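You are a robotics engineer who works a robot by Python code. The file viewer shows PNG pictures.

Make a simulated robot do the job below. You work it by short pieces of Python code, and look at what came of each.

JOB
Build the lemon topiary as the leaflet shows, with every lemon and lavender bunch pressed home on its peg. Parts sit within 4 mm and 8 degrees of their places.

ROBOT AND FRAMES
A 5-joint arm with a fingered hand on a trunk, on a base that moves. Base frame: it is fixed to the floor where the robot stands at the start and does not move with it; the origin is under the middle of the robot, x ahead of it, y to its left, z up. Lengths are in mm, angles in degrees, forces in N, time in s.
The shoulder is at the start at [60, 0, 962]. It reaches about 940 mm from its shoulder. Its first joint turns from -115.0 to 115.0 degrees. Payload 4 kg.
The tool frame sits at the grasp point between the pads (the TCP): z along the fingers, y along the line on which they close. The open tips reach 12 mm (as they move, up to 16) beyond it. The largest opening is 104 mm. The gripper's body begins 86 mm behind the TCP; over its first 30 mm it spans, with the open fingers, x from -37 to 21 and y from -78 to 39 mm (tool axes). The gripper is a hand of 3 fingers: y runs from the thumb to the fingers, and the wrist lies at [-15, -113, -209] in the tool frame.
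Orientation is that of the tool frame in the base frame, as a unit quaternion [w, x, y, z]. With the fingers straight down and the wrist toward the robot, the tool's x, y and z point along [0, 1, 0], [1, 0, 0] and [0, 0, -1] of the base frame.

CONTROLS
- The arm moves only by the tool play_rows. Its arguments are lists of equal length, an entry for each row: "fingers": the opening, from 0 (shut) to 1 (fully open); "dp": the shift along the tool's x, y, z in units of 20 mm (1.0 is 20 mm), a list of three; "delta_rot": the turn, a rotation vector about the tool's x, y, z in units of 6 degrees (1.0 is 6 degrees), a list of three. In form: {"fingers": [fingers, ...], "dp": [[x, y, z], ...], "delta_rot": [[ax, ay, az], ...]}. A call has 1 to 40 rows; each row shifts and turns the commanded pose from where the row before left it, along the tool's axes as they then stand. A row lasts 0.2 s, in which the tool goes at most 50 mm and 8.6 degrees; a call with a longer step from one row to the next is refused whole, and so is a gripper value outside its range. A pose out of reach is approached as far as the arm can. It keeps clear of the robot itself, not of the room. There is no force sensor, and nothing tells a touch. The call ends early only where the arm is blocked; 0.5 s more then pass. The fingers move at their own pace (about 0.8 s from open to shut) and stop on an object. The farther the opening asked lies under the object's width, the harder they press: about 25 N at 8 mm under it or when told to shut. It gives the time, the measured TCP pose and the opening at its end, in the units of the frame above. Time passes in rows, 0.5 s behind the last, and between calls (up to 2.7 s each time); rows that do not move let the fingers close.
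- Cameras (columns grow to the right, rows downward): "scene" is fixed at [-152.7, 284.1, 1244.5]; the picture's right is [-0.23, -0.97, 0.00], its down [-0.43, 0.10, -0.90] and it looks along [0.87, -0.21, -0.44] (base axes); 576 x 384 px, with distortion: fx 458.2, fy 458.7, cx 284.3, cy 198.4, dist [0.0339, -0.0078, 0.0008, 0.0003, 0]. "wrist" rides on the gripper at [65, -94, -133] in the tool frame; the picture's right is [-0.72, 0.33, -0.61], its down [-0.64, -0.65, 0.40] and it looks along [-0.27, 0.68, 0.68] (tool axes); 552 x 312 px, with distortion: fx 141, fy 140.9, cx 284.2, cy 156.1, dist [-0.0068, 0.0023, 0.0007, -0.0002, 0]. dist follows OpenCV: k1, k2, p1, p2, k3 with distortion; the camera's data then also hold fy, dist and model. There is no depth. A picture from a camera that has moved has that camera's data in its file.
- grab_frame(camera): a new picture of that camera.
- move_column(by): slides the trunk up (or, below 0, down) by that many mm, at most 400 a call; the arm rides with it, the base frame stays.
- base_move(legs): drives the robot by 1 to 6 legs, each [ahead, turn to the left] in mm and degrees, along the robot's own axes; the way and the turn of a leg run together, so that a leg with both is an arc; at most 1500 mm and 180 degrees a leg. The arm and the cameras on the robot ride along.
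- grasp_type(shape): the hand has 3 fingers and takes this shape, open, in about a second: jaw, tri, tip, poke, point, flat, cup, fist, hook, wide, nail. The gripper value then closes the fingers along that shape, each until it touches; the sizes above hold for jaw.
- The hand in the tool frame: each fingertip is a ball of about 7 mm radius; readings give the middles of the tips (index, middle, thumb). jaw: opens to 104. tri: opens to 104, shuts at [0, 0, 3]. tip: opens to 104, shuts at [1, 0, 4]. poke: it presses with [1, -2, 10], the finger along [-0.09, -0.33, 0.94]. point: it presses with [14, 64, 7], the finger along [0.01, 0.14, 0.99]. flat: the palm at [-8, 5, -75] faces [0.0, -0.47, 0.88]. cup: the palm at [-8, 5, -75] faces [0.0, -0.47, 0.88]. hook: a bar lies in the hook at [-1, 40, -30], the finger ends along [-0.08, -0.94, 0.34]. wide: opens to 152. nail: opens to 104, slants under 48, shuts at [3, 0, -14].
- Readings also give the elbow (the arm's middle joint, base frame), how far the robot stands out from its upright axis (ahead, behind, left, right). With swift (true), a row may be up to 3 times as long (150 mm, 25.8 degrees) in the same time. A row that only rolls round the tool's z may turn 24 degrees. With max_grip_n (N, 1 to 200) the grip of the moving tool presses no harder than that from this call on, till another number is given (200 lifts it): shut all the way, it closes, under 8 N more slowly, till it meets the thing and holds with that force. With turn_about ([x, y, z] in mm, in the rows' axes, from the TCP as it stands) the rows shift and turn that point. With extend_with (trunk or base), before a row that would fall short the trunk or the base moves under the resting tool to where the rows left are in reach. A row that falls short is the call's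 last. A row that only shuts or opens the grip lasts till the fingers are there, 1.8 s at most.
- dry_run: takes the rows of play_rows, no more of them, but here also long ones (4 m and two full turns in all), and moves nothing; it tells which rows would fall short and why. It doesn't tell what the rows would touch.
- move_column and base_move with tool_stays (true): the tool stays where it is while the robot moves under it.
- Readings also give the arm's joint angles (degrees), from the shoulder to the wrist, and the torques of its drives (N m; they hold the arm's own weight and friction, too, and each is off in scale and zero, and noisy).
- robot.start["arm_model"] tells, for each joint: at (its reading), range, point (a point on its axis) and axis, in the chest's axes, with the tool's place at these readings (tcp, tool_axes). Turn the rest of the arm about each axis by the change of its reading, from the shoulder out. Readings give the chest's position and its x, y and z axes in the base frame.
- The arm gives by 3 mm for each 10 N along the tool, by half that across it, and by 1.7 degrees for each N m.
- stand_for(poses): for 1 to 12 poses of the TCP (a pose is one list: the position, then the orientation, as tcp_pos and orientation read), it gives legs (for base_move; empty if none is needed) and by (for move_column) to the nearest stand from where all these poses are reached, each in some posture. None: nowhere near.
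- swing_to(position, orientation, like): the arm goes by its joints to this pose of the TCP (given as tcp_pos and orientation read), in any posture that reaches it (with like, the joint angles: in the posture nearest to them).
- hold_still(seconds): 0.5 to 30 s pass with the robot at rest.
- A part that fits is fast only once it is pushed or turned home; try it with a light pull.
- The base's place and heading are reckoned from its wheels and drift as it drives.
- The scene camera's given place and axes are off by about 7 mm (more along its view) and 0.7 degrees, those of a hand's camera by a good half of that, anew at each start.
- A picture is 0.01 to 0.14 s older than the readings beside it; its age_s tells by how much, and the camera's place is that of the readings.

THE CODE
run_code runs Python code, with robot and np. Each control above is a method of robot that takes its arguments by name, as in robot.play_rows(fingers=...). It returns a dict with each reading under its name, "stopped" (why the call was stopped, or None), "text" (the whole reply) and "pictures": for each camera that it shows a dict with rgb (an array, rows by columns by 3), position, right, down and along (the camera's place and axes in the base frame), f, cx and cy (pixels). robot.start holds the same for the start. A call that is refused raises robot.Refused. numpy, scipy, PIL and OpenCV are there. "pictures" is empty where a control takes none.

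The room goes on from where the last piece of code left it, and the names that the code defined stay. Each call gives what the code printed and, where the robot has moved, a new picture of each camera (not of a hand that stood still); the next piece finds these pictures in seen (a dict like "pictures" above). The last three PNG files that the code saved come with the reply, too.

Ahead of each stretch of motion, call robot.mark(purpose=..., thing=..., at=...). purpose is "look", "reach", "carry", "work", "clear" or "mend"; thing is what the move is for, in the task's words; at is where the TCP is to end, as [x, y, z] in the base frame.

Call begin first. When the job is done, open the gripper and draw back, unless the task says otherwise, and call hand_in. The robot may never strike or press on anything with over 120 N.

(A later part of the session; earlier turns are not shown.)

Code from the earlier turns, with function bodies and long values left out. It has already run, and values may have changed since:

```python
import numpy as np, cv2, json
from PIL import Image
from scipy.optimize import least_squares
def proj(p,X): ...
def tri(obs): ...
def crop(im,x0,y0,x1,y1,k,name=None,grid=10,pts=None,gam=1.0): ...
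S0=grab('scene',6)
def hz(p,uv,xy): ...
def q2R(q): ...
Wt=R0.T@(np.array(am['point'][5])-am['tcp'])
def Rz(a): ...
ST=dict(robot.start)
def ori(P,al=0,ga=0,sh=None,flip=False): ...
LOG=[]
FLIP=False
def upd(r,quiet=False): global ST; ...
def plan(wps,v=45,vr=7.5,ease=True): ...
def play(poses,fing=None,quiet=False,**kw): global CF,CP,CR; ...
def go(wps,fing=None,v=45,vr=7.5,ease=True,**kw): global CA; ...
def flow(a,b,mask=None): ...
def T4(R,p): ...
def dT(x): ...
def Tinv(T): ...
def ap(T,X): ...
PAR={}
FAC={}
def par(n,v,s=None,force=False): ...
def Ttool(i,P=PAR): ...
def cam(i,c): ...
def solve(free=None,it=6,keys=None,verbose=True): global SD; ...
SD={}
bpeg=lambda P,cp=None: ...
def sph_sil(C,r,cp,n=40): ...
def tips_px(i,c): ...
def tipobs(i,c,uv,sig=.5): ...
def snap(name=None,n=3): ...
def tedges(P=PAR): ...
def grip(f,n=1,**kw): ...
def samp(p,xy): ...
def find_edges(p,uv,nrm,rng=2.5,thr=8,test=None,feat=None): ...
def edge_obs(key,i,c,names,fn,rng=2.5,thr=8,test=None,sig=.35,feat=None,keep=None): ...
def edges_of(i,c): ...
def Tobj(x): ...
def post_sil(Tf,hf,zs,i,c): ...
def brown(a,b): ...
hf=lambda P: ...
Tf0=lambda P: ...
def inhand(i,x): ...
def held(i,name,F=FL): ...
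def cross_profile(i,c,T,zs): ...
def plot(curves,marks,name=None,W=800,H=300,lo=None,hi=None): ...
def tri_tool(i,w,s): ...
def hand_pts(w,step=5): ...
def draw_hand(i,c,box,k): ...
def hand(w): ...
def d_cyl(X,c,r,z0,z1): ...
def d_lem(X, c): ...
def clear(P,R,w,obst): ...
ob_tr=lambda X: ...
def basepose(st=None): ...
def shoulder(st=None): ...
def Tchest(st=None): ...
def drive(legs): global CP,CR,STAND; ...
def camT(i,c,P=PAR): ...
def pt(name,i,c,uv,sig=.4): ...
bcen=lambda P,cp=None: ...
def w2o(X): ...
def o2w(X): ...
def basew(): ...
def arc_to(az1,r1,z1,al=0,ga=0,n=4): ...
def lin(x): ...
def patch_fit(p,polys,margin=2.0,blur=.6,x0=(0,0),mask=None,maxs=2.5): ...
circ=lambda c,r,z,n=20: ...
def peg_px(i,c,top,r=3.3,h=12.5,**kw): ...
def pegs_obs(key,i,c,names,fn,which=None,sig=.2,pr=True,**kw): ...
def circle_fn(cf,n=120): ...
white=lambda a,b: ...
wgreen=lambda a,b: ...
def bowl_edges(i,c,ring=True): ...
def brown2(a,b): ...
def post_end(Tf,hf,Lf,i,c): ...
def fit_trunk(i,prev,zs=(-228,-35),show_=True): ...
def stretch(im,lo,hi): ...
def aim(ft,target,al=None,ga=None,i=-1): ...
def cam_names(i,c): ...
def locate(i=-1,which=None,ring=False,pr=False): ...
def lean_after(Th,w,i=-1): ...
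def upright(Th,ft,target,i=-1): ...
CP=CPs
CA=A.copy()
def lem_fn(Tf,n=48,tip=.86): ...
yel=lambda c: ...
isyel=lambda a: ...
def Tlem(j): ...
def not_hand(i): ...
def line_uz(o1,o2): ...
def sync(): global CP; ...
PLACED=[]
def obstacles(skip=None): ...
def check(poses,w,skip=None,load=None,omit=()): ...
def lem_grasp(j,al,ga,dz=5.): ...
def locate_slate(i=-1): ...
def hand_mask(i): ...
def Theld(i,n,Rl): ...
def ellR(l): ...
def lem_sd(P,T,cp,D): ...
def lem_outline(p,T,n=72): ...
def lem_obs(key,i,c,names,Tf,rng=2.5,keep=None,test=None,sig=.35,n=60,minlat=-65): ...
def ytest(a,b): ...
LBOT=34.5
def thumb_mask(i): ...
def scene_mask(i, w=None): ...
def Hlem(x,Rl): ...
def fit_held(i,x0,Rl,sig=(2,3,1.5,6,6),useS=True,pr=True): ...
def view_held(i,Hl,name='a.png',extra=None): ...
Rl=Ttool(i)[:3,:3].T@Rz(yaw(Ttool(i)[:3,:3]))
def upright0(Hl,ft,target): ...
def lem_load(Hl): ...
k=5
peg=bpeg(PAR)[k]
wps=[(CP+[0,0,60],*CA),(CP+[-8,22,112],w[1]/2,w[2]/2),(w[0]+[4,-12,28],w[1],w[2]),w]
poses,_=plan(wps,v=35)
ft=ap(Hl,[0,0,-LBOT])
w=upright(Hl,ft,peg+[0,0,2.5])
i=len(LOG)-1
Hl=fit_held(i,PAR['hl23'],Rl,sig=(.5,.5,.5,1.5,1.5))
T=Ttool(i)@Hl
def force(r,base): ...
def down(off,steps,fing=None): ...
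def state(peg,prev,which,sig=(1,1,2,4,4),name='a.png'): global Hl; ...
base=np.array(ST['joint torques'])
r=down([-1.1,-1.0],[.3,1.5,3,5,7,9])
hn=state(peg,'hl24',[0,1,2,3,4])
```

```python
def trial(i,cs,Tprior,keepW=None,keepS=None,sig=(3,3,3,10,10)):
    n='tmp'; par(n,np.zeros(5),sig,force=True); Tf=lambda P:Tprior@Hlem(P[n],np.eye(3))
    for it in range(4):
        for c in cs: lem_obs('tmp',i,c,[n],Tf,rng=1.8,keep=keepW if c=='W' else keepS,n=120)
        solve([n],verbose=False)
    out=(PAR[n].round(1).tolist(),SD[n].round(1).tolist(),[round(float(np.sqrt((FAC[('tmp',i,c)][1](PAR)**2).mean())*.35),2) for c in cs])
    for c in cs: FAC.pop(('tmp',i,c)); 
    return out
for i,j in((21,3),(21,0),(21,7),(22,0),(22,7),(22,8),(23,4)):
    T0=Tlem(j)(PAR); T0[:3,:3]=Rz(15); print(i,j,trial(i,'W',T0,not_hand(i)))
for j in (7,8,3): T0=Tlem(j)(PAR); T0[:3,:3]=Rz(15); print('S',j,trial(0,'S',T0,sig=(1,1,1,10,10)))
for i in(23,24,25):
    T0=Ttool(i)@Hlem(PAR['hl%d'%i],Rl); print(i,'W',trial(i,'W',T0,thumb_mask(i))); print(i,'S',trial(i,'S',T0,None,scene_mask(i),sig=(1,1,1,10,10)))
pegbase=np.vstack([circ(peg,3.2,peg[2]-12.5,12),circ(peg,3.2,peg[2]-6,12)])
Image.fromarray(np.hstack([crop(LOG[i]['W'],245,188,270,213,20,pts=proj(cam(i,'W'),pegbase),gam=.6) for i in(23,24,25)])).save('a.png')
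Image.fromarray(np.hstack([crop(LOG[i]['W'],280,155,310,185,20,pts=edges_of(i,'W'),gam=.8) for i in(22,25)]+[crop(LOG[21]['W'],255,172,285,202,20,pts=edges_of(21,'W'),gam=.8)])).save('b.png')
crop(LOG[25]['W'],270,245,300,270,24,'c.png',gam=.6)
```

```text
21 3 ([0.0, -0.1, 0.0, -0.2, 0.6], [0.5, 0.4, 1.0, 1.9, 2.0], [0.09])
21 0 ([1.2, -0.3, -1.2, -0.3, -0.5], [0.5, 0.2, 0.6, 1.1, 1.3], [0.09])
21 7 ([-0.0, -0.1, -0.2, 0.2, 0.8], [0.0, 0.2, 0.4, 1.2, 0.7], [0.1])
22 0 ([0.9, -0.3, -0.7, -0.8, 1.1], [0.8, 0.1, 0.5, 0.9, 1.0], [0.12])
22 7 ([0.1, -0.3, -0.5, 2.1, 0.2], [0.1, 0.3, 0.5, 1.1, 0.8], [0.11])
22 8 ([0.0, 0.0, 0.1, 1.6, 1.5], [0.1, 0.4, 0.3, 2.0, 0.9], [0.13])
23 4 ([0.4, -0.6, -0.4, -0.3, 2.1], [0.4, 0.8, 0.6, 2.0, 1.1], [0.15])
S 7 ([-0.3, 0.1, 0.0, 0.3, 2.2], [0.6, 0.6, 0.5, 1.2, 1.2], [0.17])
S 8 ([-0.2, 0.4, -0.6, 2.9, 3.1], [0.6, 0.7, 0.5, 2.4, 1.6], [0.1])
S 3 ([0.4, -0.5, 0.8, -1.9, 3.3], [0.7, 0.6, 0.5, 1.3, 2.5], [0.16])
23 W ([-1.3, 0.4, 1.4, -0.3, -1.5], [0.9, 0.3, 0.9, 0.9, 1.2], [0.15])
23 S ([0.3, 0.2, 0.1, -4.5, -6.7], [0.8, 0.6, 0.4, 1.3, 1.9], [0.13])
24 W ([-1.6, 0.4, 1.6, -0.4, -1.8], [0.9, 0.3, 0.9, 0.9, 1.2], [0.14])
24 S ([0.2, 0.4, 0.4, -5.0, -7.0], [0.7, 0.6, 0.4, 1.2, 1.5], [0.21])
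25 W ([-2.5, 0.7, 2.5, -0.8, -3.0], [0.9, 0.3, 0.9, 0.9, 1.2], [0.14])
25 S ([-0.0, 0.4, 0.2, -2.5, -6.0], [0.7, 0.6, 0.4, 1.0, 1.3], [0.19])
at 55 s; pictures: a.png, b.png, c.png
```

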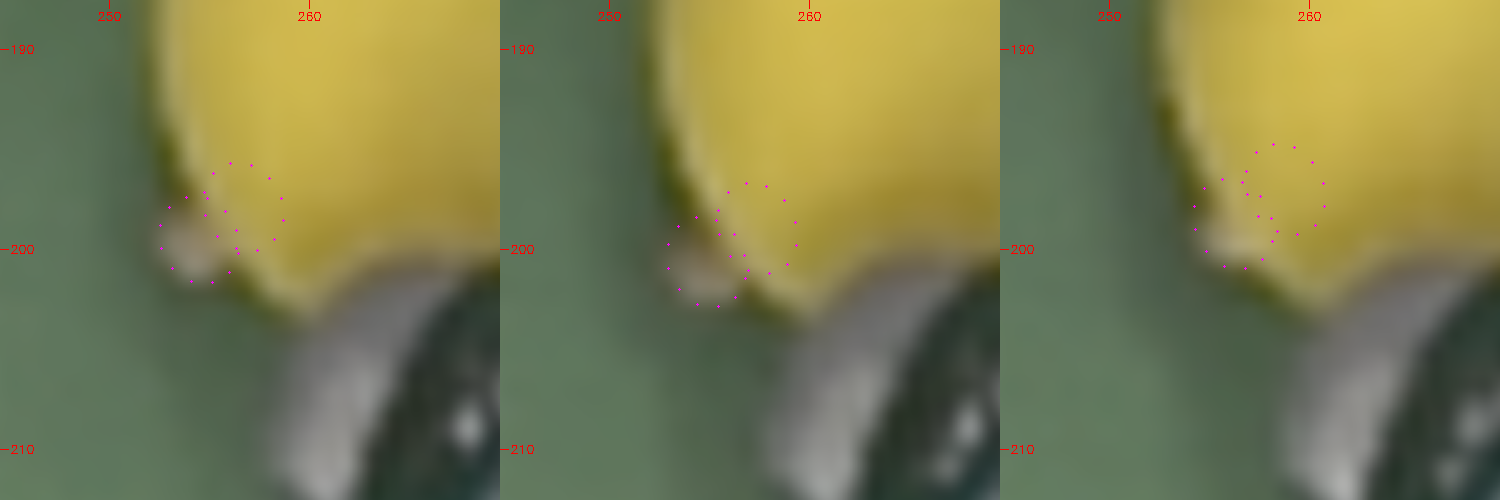

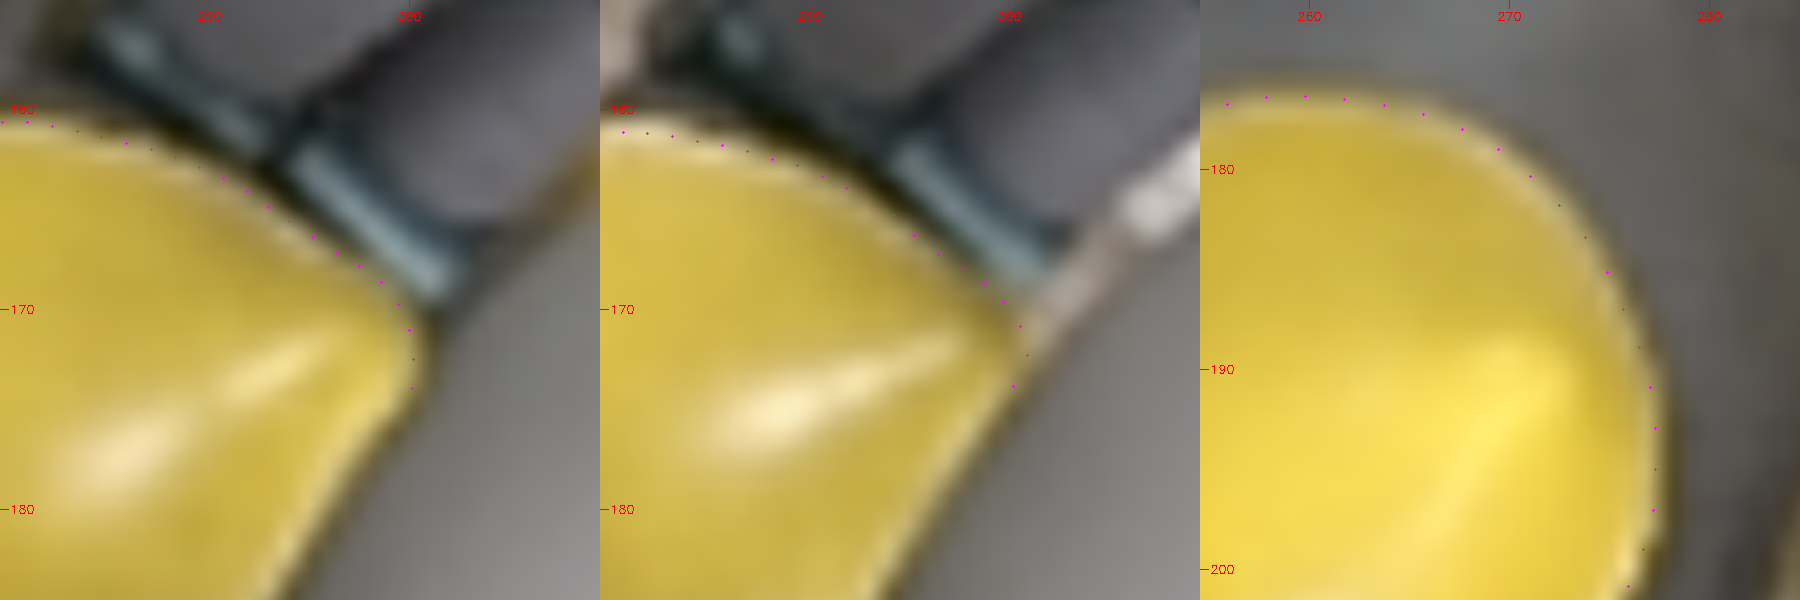

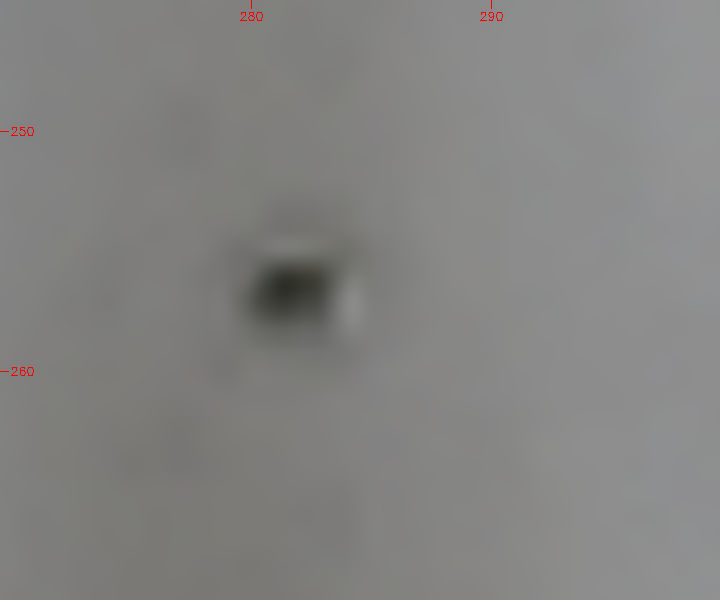

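```python
def bowl_flow(a,b):
    m=np.zeros((384,576),np.uint8); m[205:238,270:355]=255; p,f=flow(a['rgb'],b['rgb'],m); return np.median(f,0).round(2).tolist(),np.abs(f).max(0).round(2).tolist()
print(bowl_flow(S0,LOG[24]['S']),bowl_flow(LOG[24]['S'],LOG[25]['S']))
crop(LOG[22]['W'],25,125,95,180,14,'a.png',pts=proj(cam(22,'W'),np.vstack([circ(bpeg(PAR)[4],3,bpeg(PAR)[4][2]),circ(bpeg(PAR)[4],3,PAR['bowl'][3])])))
print('pin',tri([(cam(23,'W'),np.array((283.9,251.3))),(cam(25,'W'),np.array((281.6,256.6)))]))
for i,u in((23,(283.9,251.3)),(25,(281.6,256.6))): print(hz(cam(i,'W'),u,PAR['L7']*0+PAR['L3']))
print('slate corner',tri([(cam(21,'W'),np.array((238.6,133.3))),(cam(0,'W'),np.array((101,102.7))),(cam(20,'W'),np.array((254.3,199.3)))]))
p=cam(23,'W'); crop(p,265,235,305,270,20,'b.png',pts=proj(p,[np.r_[PAR['L3'],z] for z in(738,742,746,750,754)]),gam=.6)
crop(LOG[25]['S'],360,180,400,220,20,'c.png',pts=proj(cam(25,'S'),[np.r_[PAR['L3'],z] for z in(738,742,746,750,754)]),gam=.6)
```

```text
([0.33000001311302185, -0.05000000074505806], [14.579999923706055, 28.899999618530273]) ([0.009999999776482582, 0.0], [0.07999999821186066, 0.10000000149011612])
pin (array([ 763.1, -186.4,  734.7]), [array([-0.1, -0.1]), array([0.1, 0.2])])
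[ 754.2 -178.2  750.1]
[ 754.4 -178.   748.6]
slate corner (array([834.7, -85.5, 747.9]), [array([0.4, 0.2]), array([-0.7,  0.5]), array([ 0.3, -0.2])])
at 55 s; pictures: a.png, b.png, c.png
```

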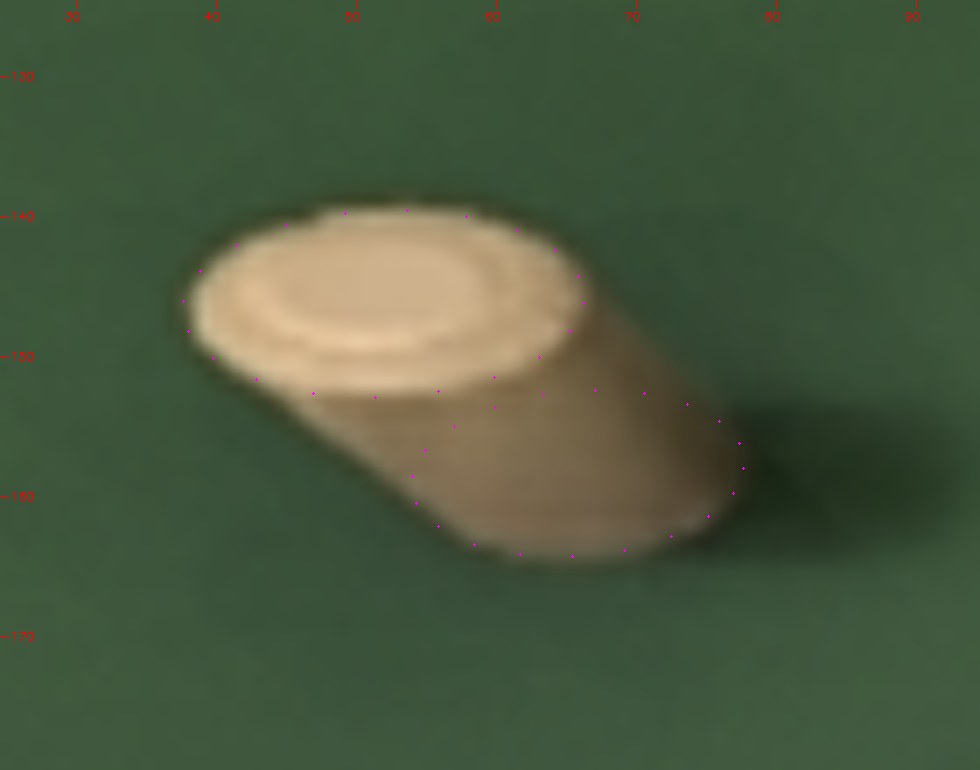

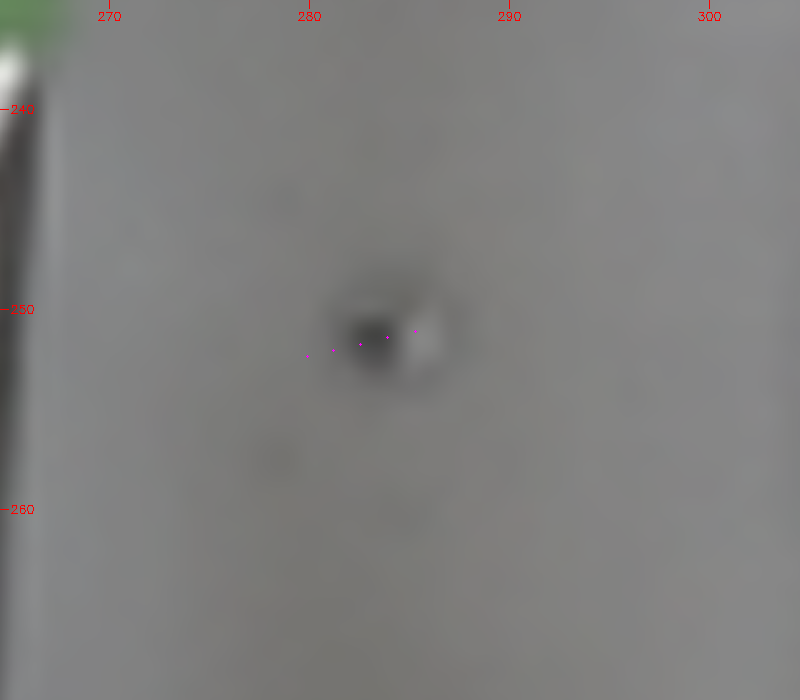

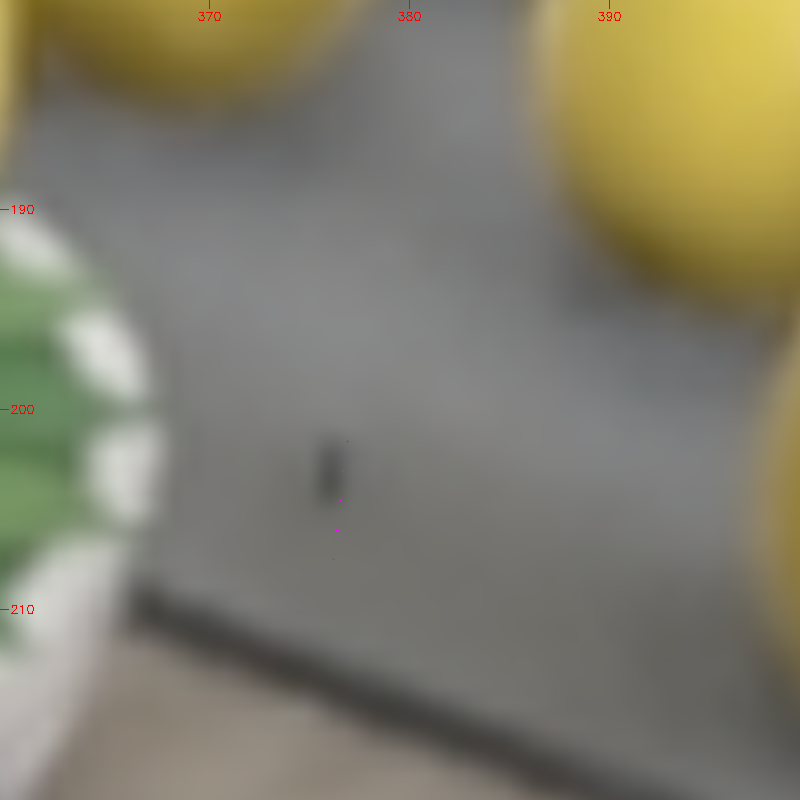

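```python
LBOT=32.
robot.mark(purpose='work',thing='lemon 1',at=(CP-[0,0,6]).tolist())
r=down([0,0],[1.5,3,4.5]); print(r['fingertips'],r['joint torques']); snap('press peg 5')
hn=state(peg,hn,[0,1,2,3,4],sig=(1,1,4,4,4)); print(bowl_flow(LOG[24]['S'],LOG[-1]['S']))
```

```text
t 56.5 stop None tcp [740.6 -76.3 846.7] err [-1.3 -0.7  0.8] rot err [0.37, -0.33, -0.13] w 45.2 q [-77.2, 15.3, 0.0, 124.9, 0.0, -7.9, 1.6] chest [211.7, -213.0, 960.8]
[[6.1, 30.0, 3.6], [-10.9, 30.5, 3.0], [-1.3, -29.4, 2.8]] [-0.08, -7.96, 0.54, -7.15, -0.02, -1.27, 0.03]
n26 [0.73, 0.55, 0.63, 0.13, 0.09, 0.04] +- [0.1, 0.1, 0.16, 0.06, 0.06, 0.05]
hl26 [-0.97, 1.1, 0.99, -2.68, 12.71] +- [0.15, 0.35, 0.48, 0.7, 0.78]
65 26
('held', 26, 'W') 65 rms 0.20 max 0.46
('held', 26, 'S') 26 rms 0.25 max 0.61
hole - peg [-1.6 -0.9 -7.9] lean [1.6 2.2] force (np.float64(-0.7), np.float64(0.3))
([0.009999999776482582, 0.0], [0.05999999865889549, 0.07000000029802322])
at 57 s; pictures: scene, wrist, a.png
```

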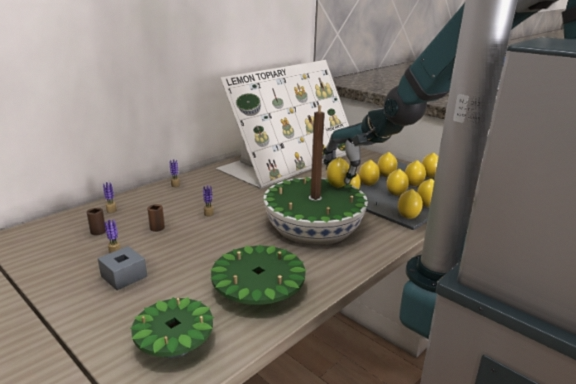

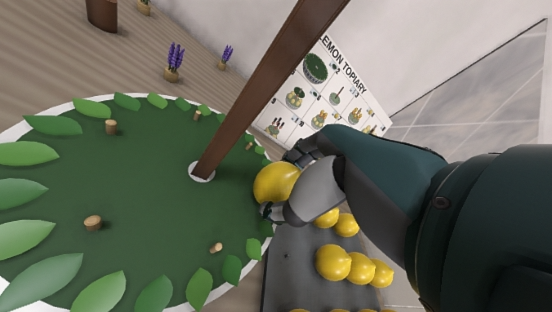

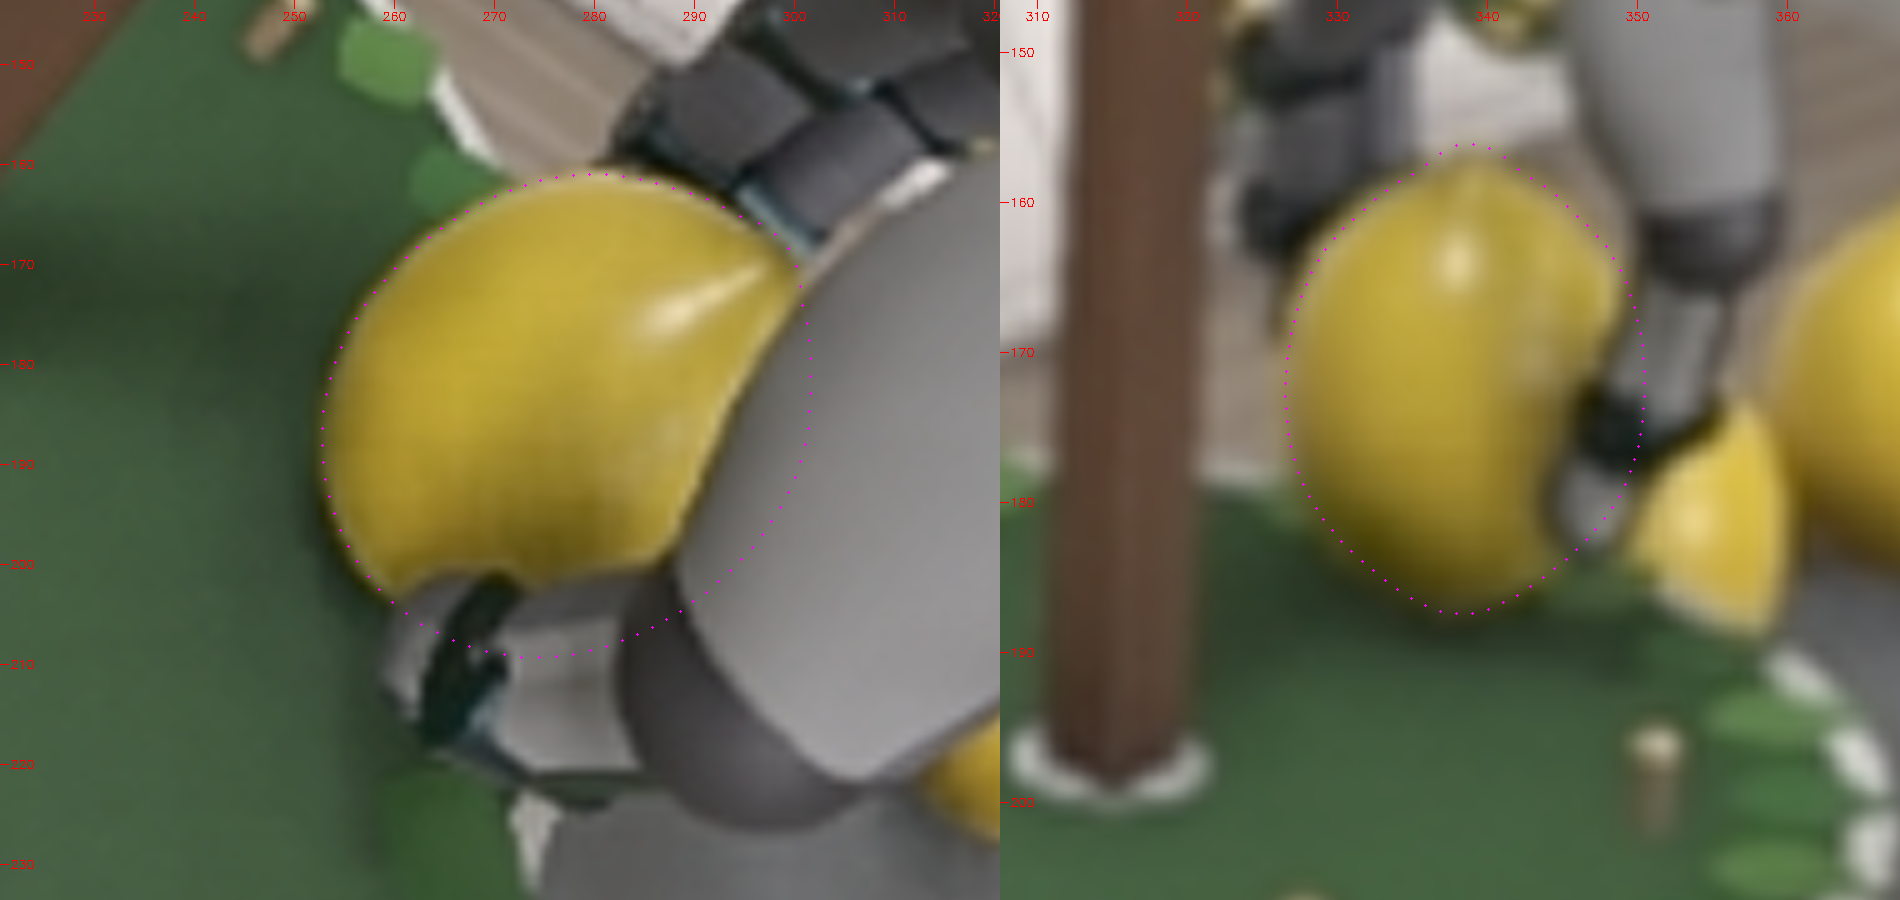

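```python
r=down([0,0],[2.5,5,7.5,10,12]); print(r['fingertips'],r['joint torques']); snap('home peg 5')
hn=state(peg,hn,[0,1,2,3,4],sig=(1,1,4,4,4)); print(bowl_flow(LOG[24]['S'],LOG[-1]['S']))
```

```text
t 57.8 stop None tcp [740.6 -77.  840.3] err [-1.3 -1.4  6.4] rot err [0.5, -0.55, -0.3] w 45.9 q [-77.2, 16.4, 0.0, 125.1, 0.0, -9.4, 1.7] chest [210.9, -213.3, 961.2]
[[5.7, 29.7, 4.3], [-10.9, 30.5, 3.0], [0.2, -30.1, 3.3]] [-1.55, -4.31, 0.54, -2.87, -0.01, 0.4, 0.07]
n27 [1.32, 1.25, 0.41, 0.06, 0.06, -0.07] +- [0.08, 0.09, 0.15, 0.06, 0.06, 0.05]
hl27 [-0.89, 0.24, -0.68, -3.31, 11.95] +- [0.17, 0.39, 0.54, 0.72, 0.83]
65 23
('held', 27, 'W') 65 rms 0.20 max 0.52
('held', 27, 'S') 23 rms 0.18 max 0.36
hole - peg [ -1.7  -1.1 -12.3] lean [0.4 2.4] force (np.float64(10.3), np.float64(10.9))
([0.009999999776482582, 0.0], [0.07999999821186066, 0.07000000029802322])
at 58 s; pictures: scene, wrist, a.png
```

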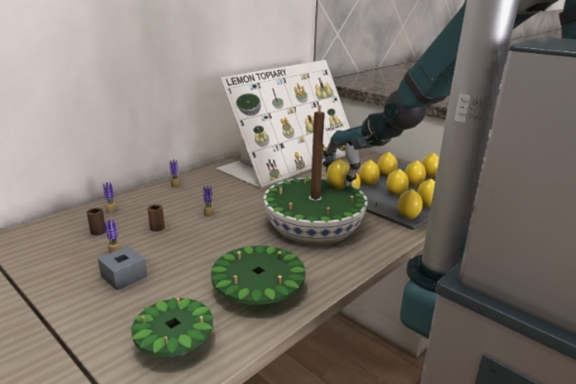

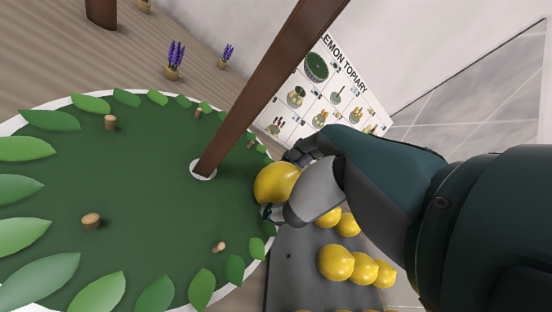

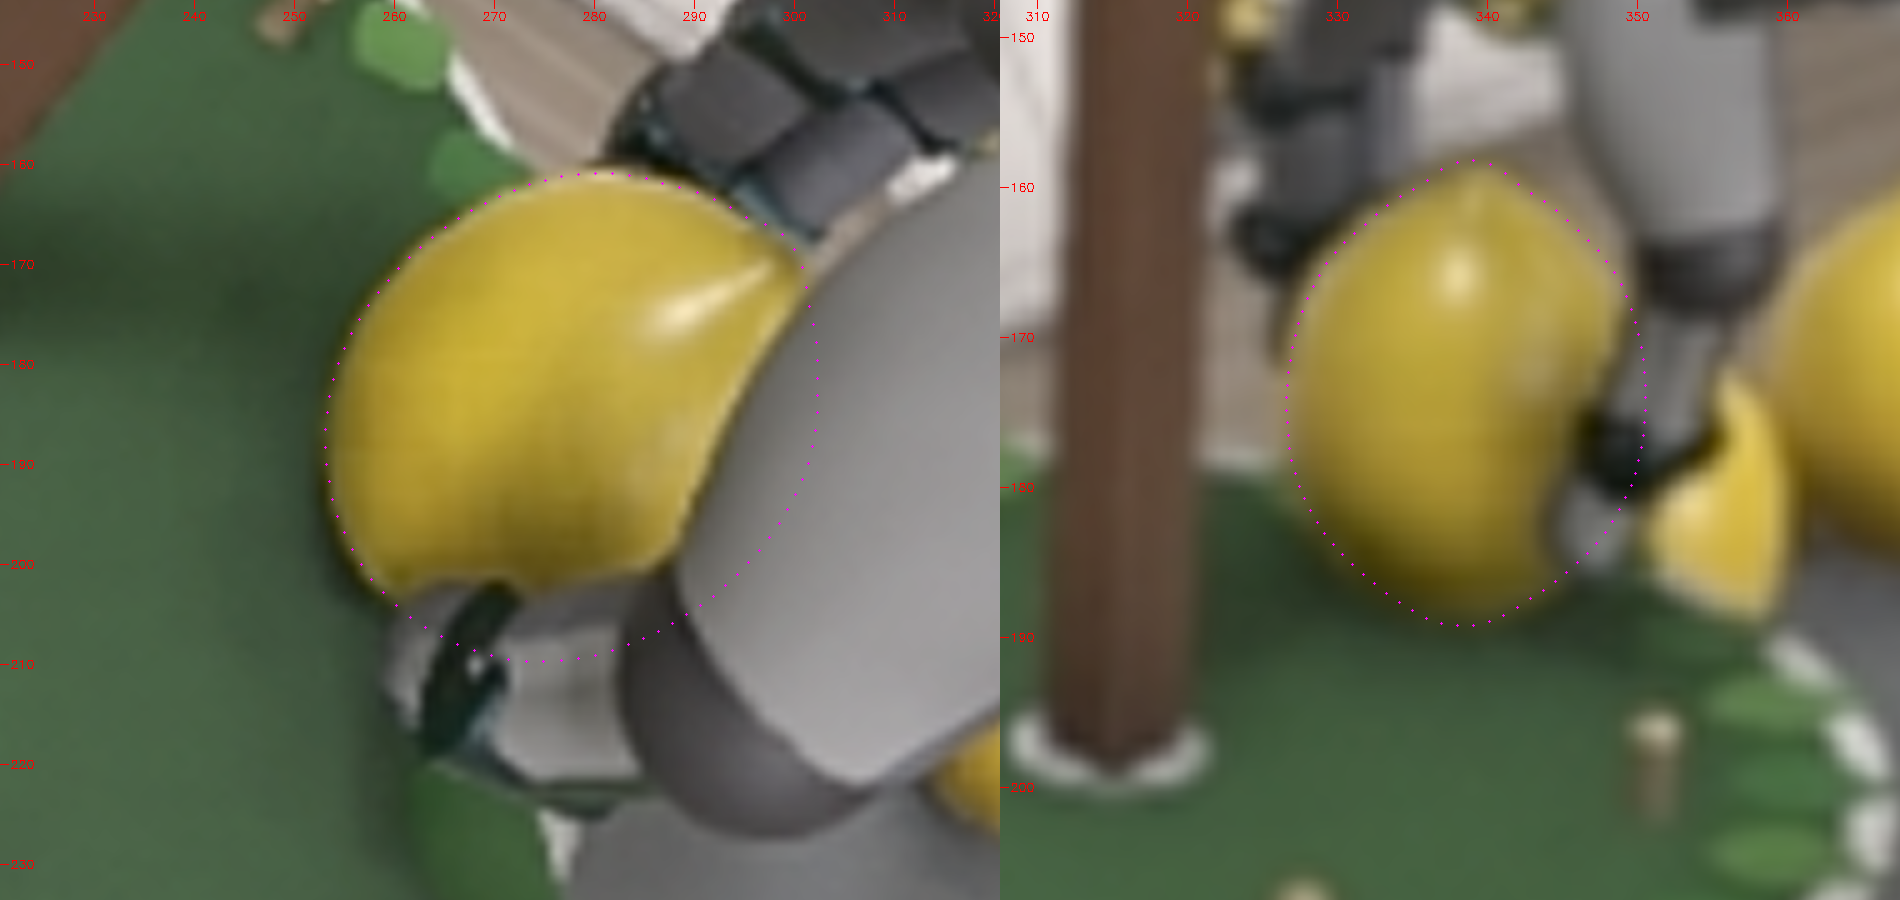

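```python
r=down([0,0],[-4,-8,-11]); print(r['fingertips'],r['joint torques']); snap('pull peg 5')
hn=state(peg,hn,[0,1,2,3,4],sig=(1,1,4,4,4)); print(bowl_flow(LOG[24]['S'],LOG[-1]['S']))
```

```text
t 58.9 stop None tcp [739.9 -75.4 841.6] err [-2.   0.2 -3.3] rot err [0.23, 0.07, -0.24] w 44.6 q [-77.3, 15.8, 0.0, 125.0, 0.0, -8.3, 1.6] chest [211.5, -214.2, 962.4]
[[4.6, 30.0, 4.0], [-10.9, 30.5, 3.0], [0.2, -30.1, 3.3]] [-1.87, -10.45, 0.43, -9.69, -0.03, -2.51, 0.28]
n28 [0.57, 0.46, 0.62, 0.06, 0.06, -0.05] +- [0.1, 0.1, 0.15, 0.06, 0.06, 0.06]
hl28 [-1.15, 0.04, 0.72, -3.44, 11.61] +- [0.15, 0.33, 0.46, 0.67, 0.72]
65 29
('held', 28, 'W') 65 rms 0.18 max 0.39
('held', 28, 'S') 29 rms 0.18 max 0.42
hole - peg [ -2.1  -1.2 -12. ] lean [0.5 2.6] force (np.float64(-8.9), np.float64(-6.0))
([0.009999999776482582, -0.0], [0.029999999329447746, 0.019999999552965164])
at 59 s; pictures: scene, wrist, a.png
```

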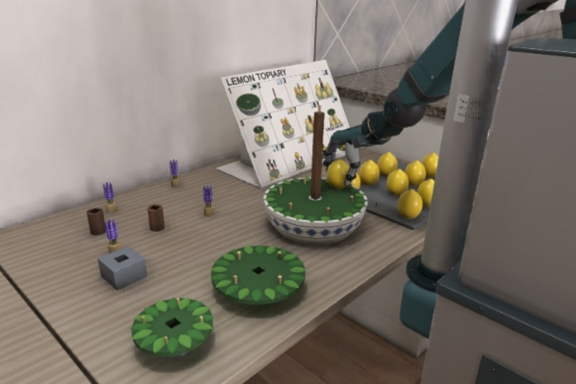

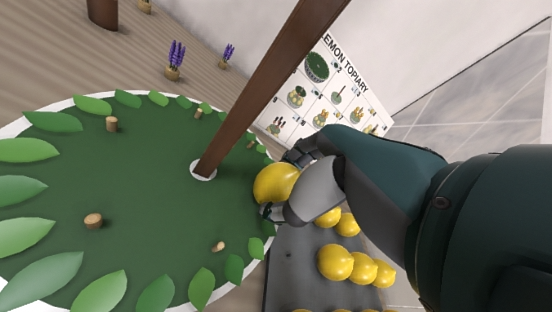

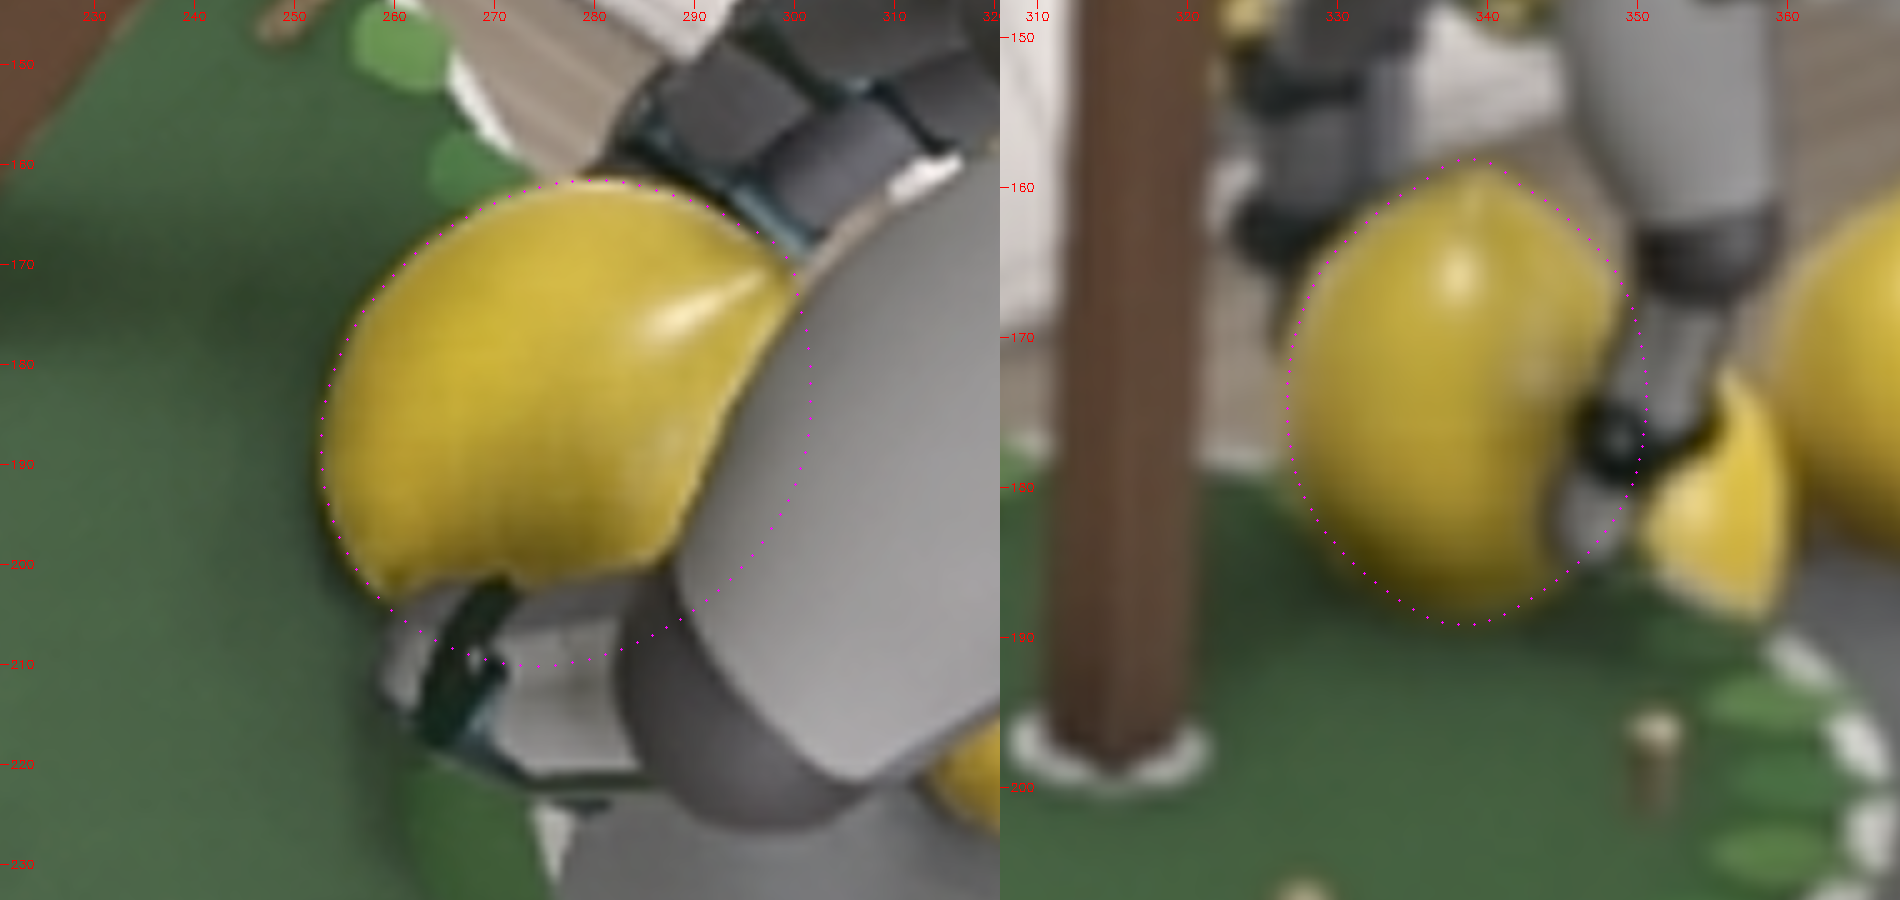

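```python
FT0=np.array([-1.2,1.3,5.])
def lem_grasp(j,al,ga):
    c=w2o(np.r_[PAR['L%d'%j],PAR['lz'][0]]); P=c.copy()
    for k in range(3): P=c-ori(P,al,ga)@FT0
    return P
def plan_from(P,A,wps,**kw):
    global CP,CA
    s=(CP.copy(),CA.copy()); CP=np.array(P,float); CA=np.array(A,float)
    try: return plan(wps,**kw)
    finally: CP,CA=s
def release(relax=3,f=.6):
    P=CP-[0,0,relax]; R=ori(P,*CA,flip=FLIP); return [(P,R),(P,R)],[f-.08,f],P
def run(poses,fing,A,**kw):
    global CA
    r=play(poses,fing,**kw); CA=np.array(A,float).copy(); return r
PLACED.append(np.r_[peg[:2],PAR['bowl'][3]+32])
j=7; G=lem_grasp(j,0,0)
p1,f1,P=release()
wps=[(P+[0,0,48],*CA),((P[0]-22,P[1]-62,P[2]+66),0,-4),(G+[4,14,95],0,0),(G+[0,0,42],0,0),(G,0,0)]
p2,A=plan_from(P,CA,wps,v=36); print(len(p2),check(p2,64,j))
robot.mark(purpose='clear',thing='lemon 1',at=(P+[0,0,48]).tolist())
def marks(seq):
    """seq: list of (mark dict, poses, fingers); played in order"""
    for m,ps,fs in seq:
        robot.mark(**m); r=play(ps,fs,quiet=True)
        if r['stopped']: break
    upd(r); return r
k1=3
r=marks([(dict(purpose='clear',thing='lemon 1',at=p2[k1-1][0].tolist()),p1+p2[:k1],f1+[.6]*k1),(dict(purpose='reach',thing='lemon 2',at=G.tolist()),p2[k1:],[.66]*(len(p2)-k1))]); CA=A.copy()
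snap('around lemon 2'); i=len(LOG)-1; locate_slate(); print('lemon in tool',ap(Tinv(Ttool(i)),np.r_[PAR['L%d'%j],PAR['lz'][0]]))
crop(LOG[i]['W'],100,40,400,280,5,'a.png',pts=edges_of(i,'W'))
print('placed, scene only',trial(i,'S',T4(Rz(20),PLACED[0]),sig=(1,1,1,10,10)),'wrist',trial(i,'W',T4(Rz(20),PLACED[0]),not_hand(i)),'both',trial(i,'WS',T4(Rz(20),PLACED[0]),not_hand(i)))
crop(LOG[i]['S'],310,145,370,205,15,'b.png',pts=lem_outline(cam(i,'S'),T4(np.eye(3),PLACED[0]))[0])
```

```text
10 {'trunk': 44, 'bowl': 30, 'table': 33, 'slate': 30, 'placed': 6}
t 62.8 stop None tcp [ 679.3 -227.5  781.8] err [-1.5  0.6 -1.3] rot err [0.16, 0.0, -0.12] w 67.2 q [-61.1, 14.2, 0.0, 136.6, 0.0, -7.9, 0.3] chest [211.2, -213.9, 962.5]
[50, 48, 16, 0, 0, 0, 24, 0, 6, 0] (0, 0)
n29 [1.46, 0.91, -0.33, 0.06, 0.07, 0.02] +- [0.11, 0.19, 0.26, 0.07, 0.08, 0.04]
lemon in tool [-3.4  0.8  3.7]
placed, scene only ([-0.6, -0.0, -0.7, 0.4, 3.1], [0.7, 0.6, 0.4, 1.6, 1.6], [0.26]) wrist ([2.0, 0.6, -1.5, -2.7, 16.7], [0.5, 0.1, 0.3, 1.4, 5.8], [0.18]) both ([-0.7, 0.2, -0.5, -1.7, 1.4], [0.2, 0.1, 0.2, 0.8, 0.8], [0.33, 0.26])
at 63 s; pictures: scene, wrist, a.png, b.png
```

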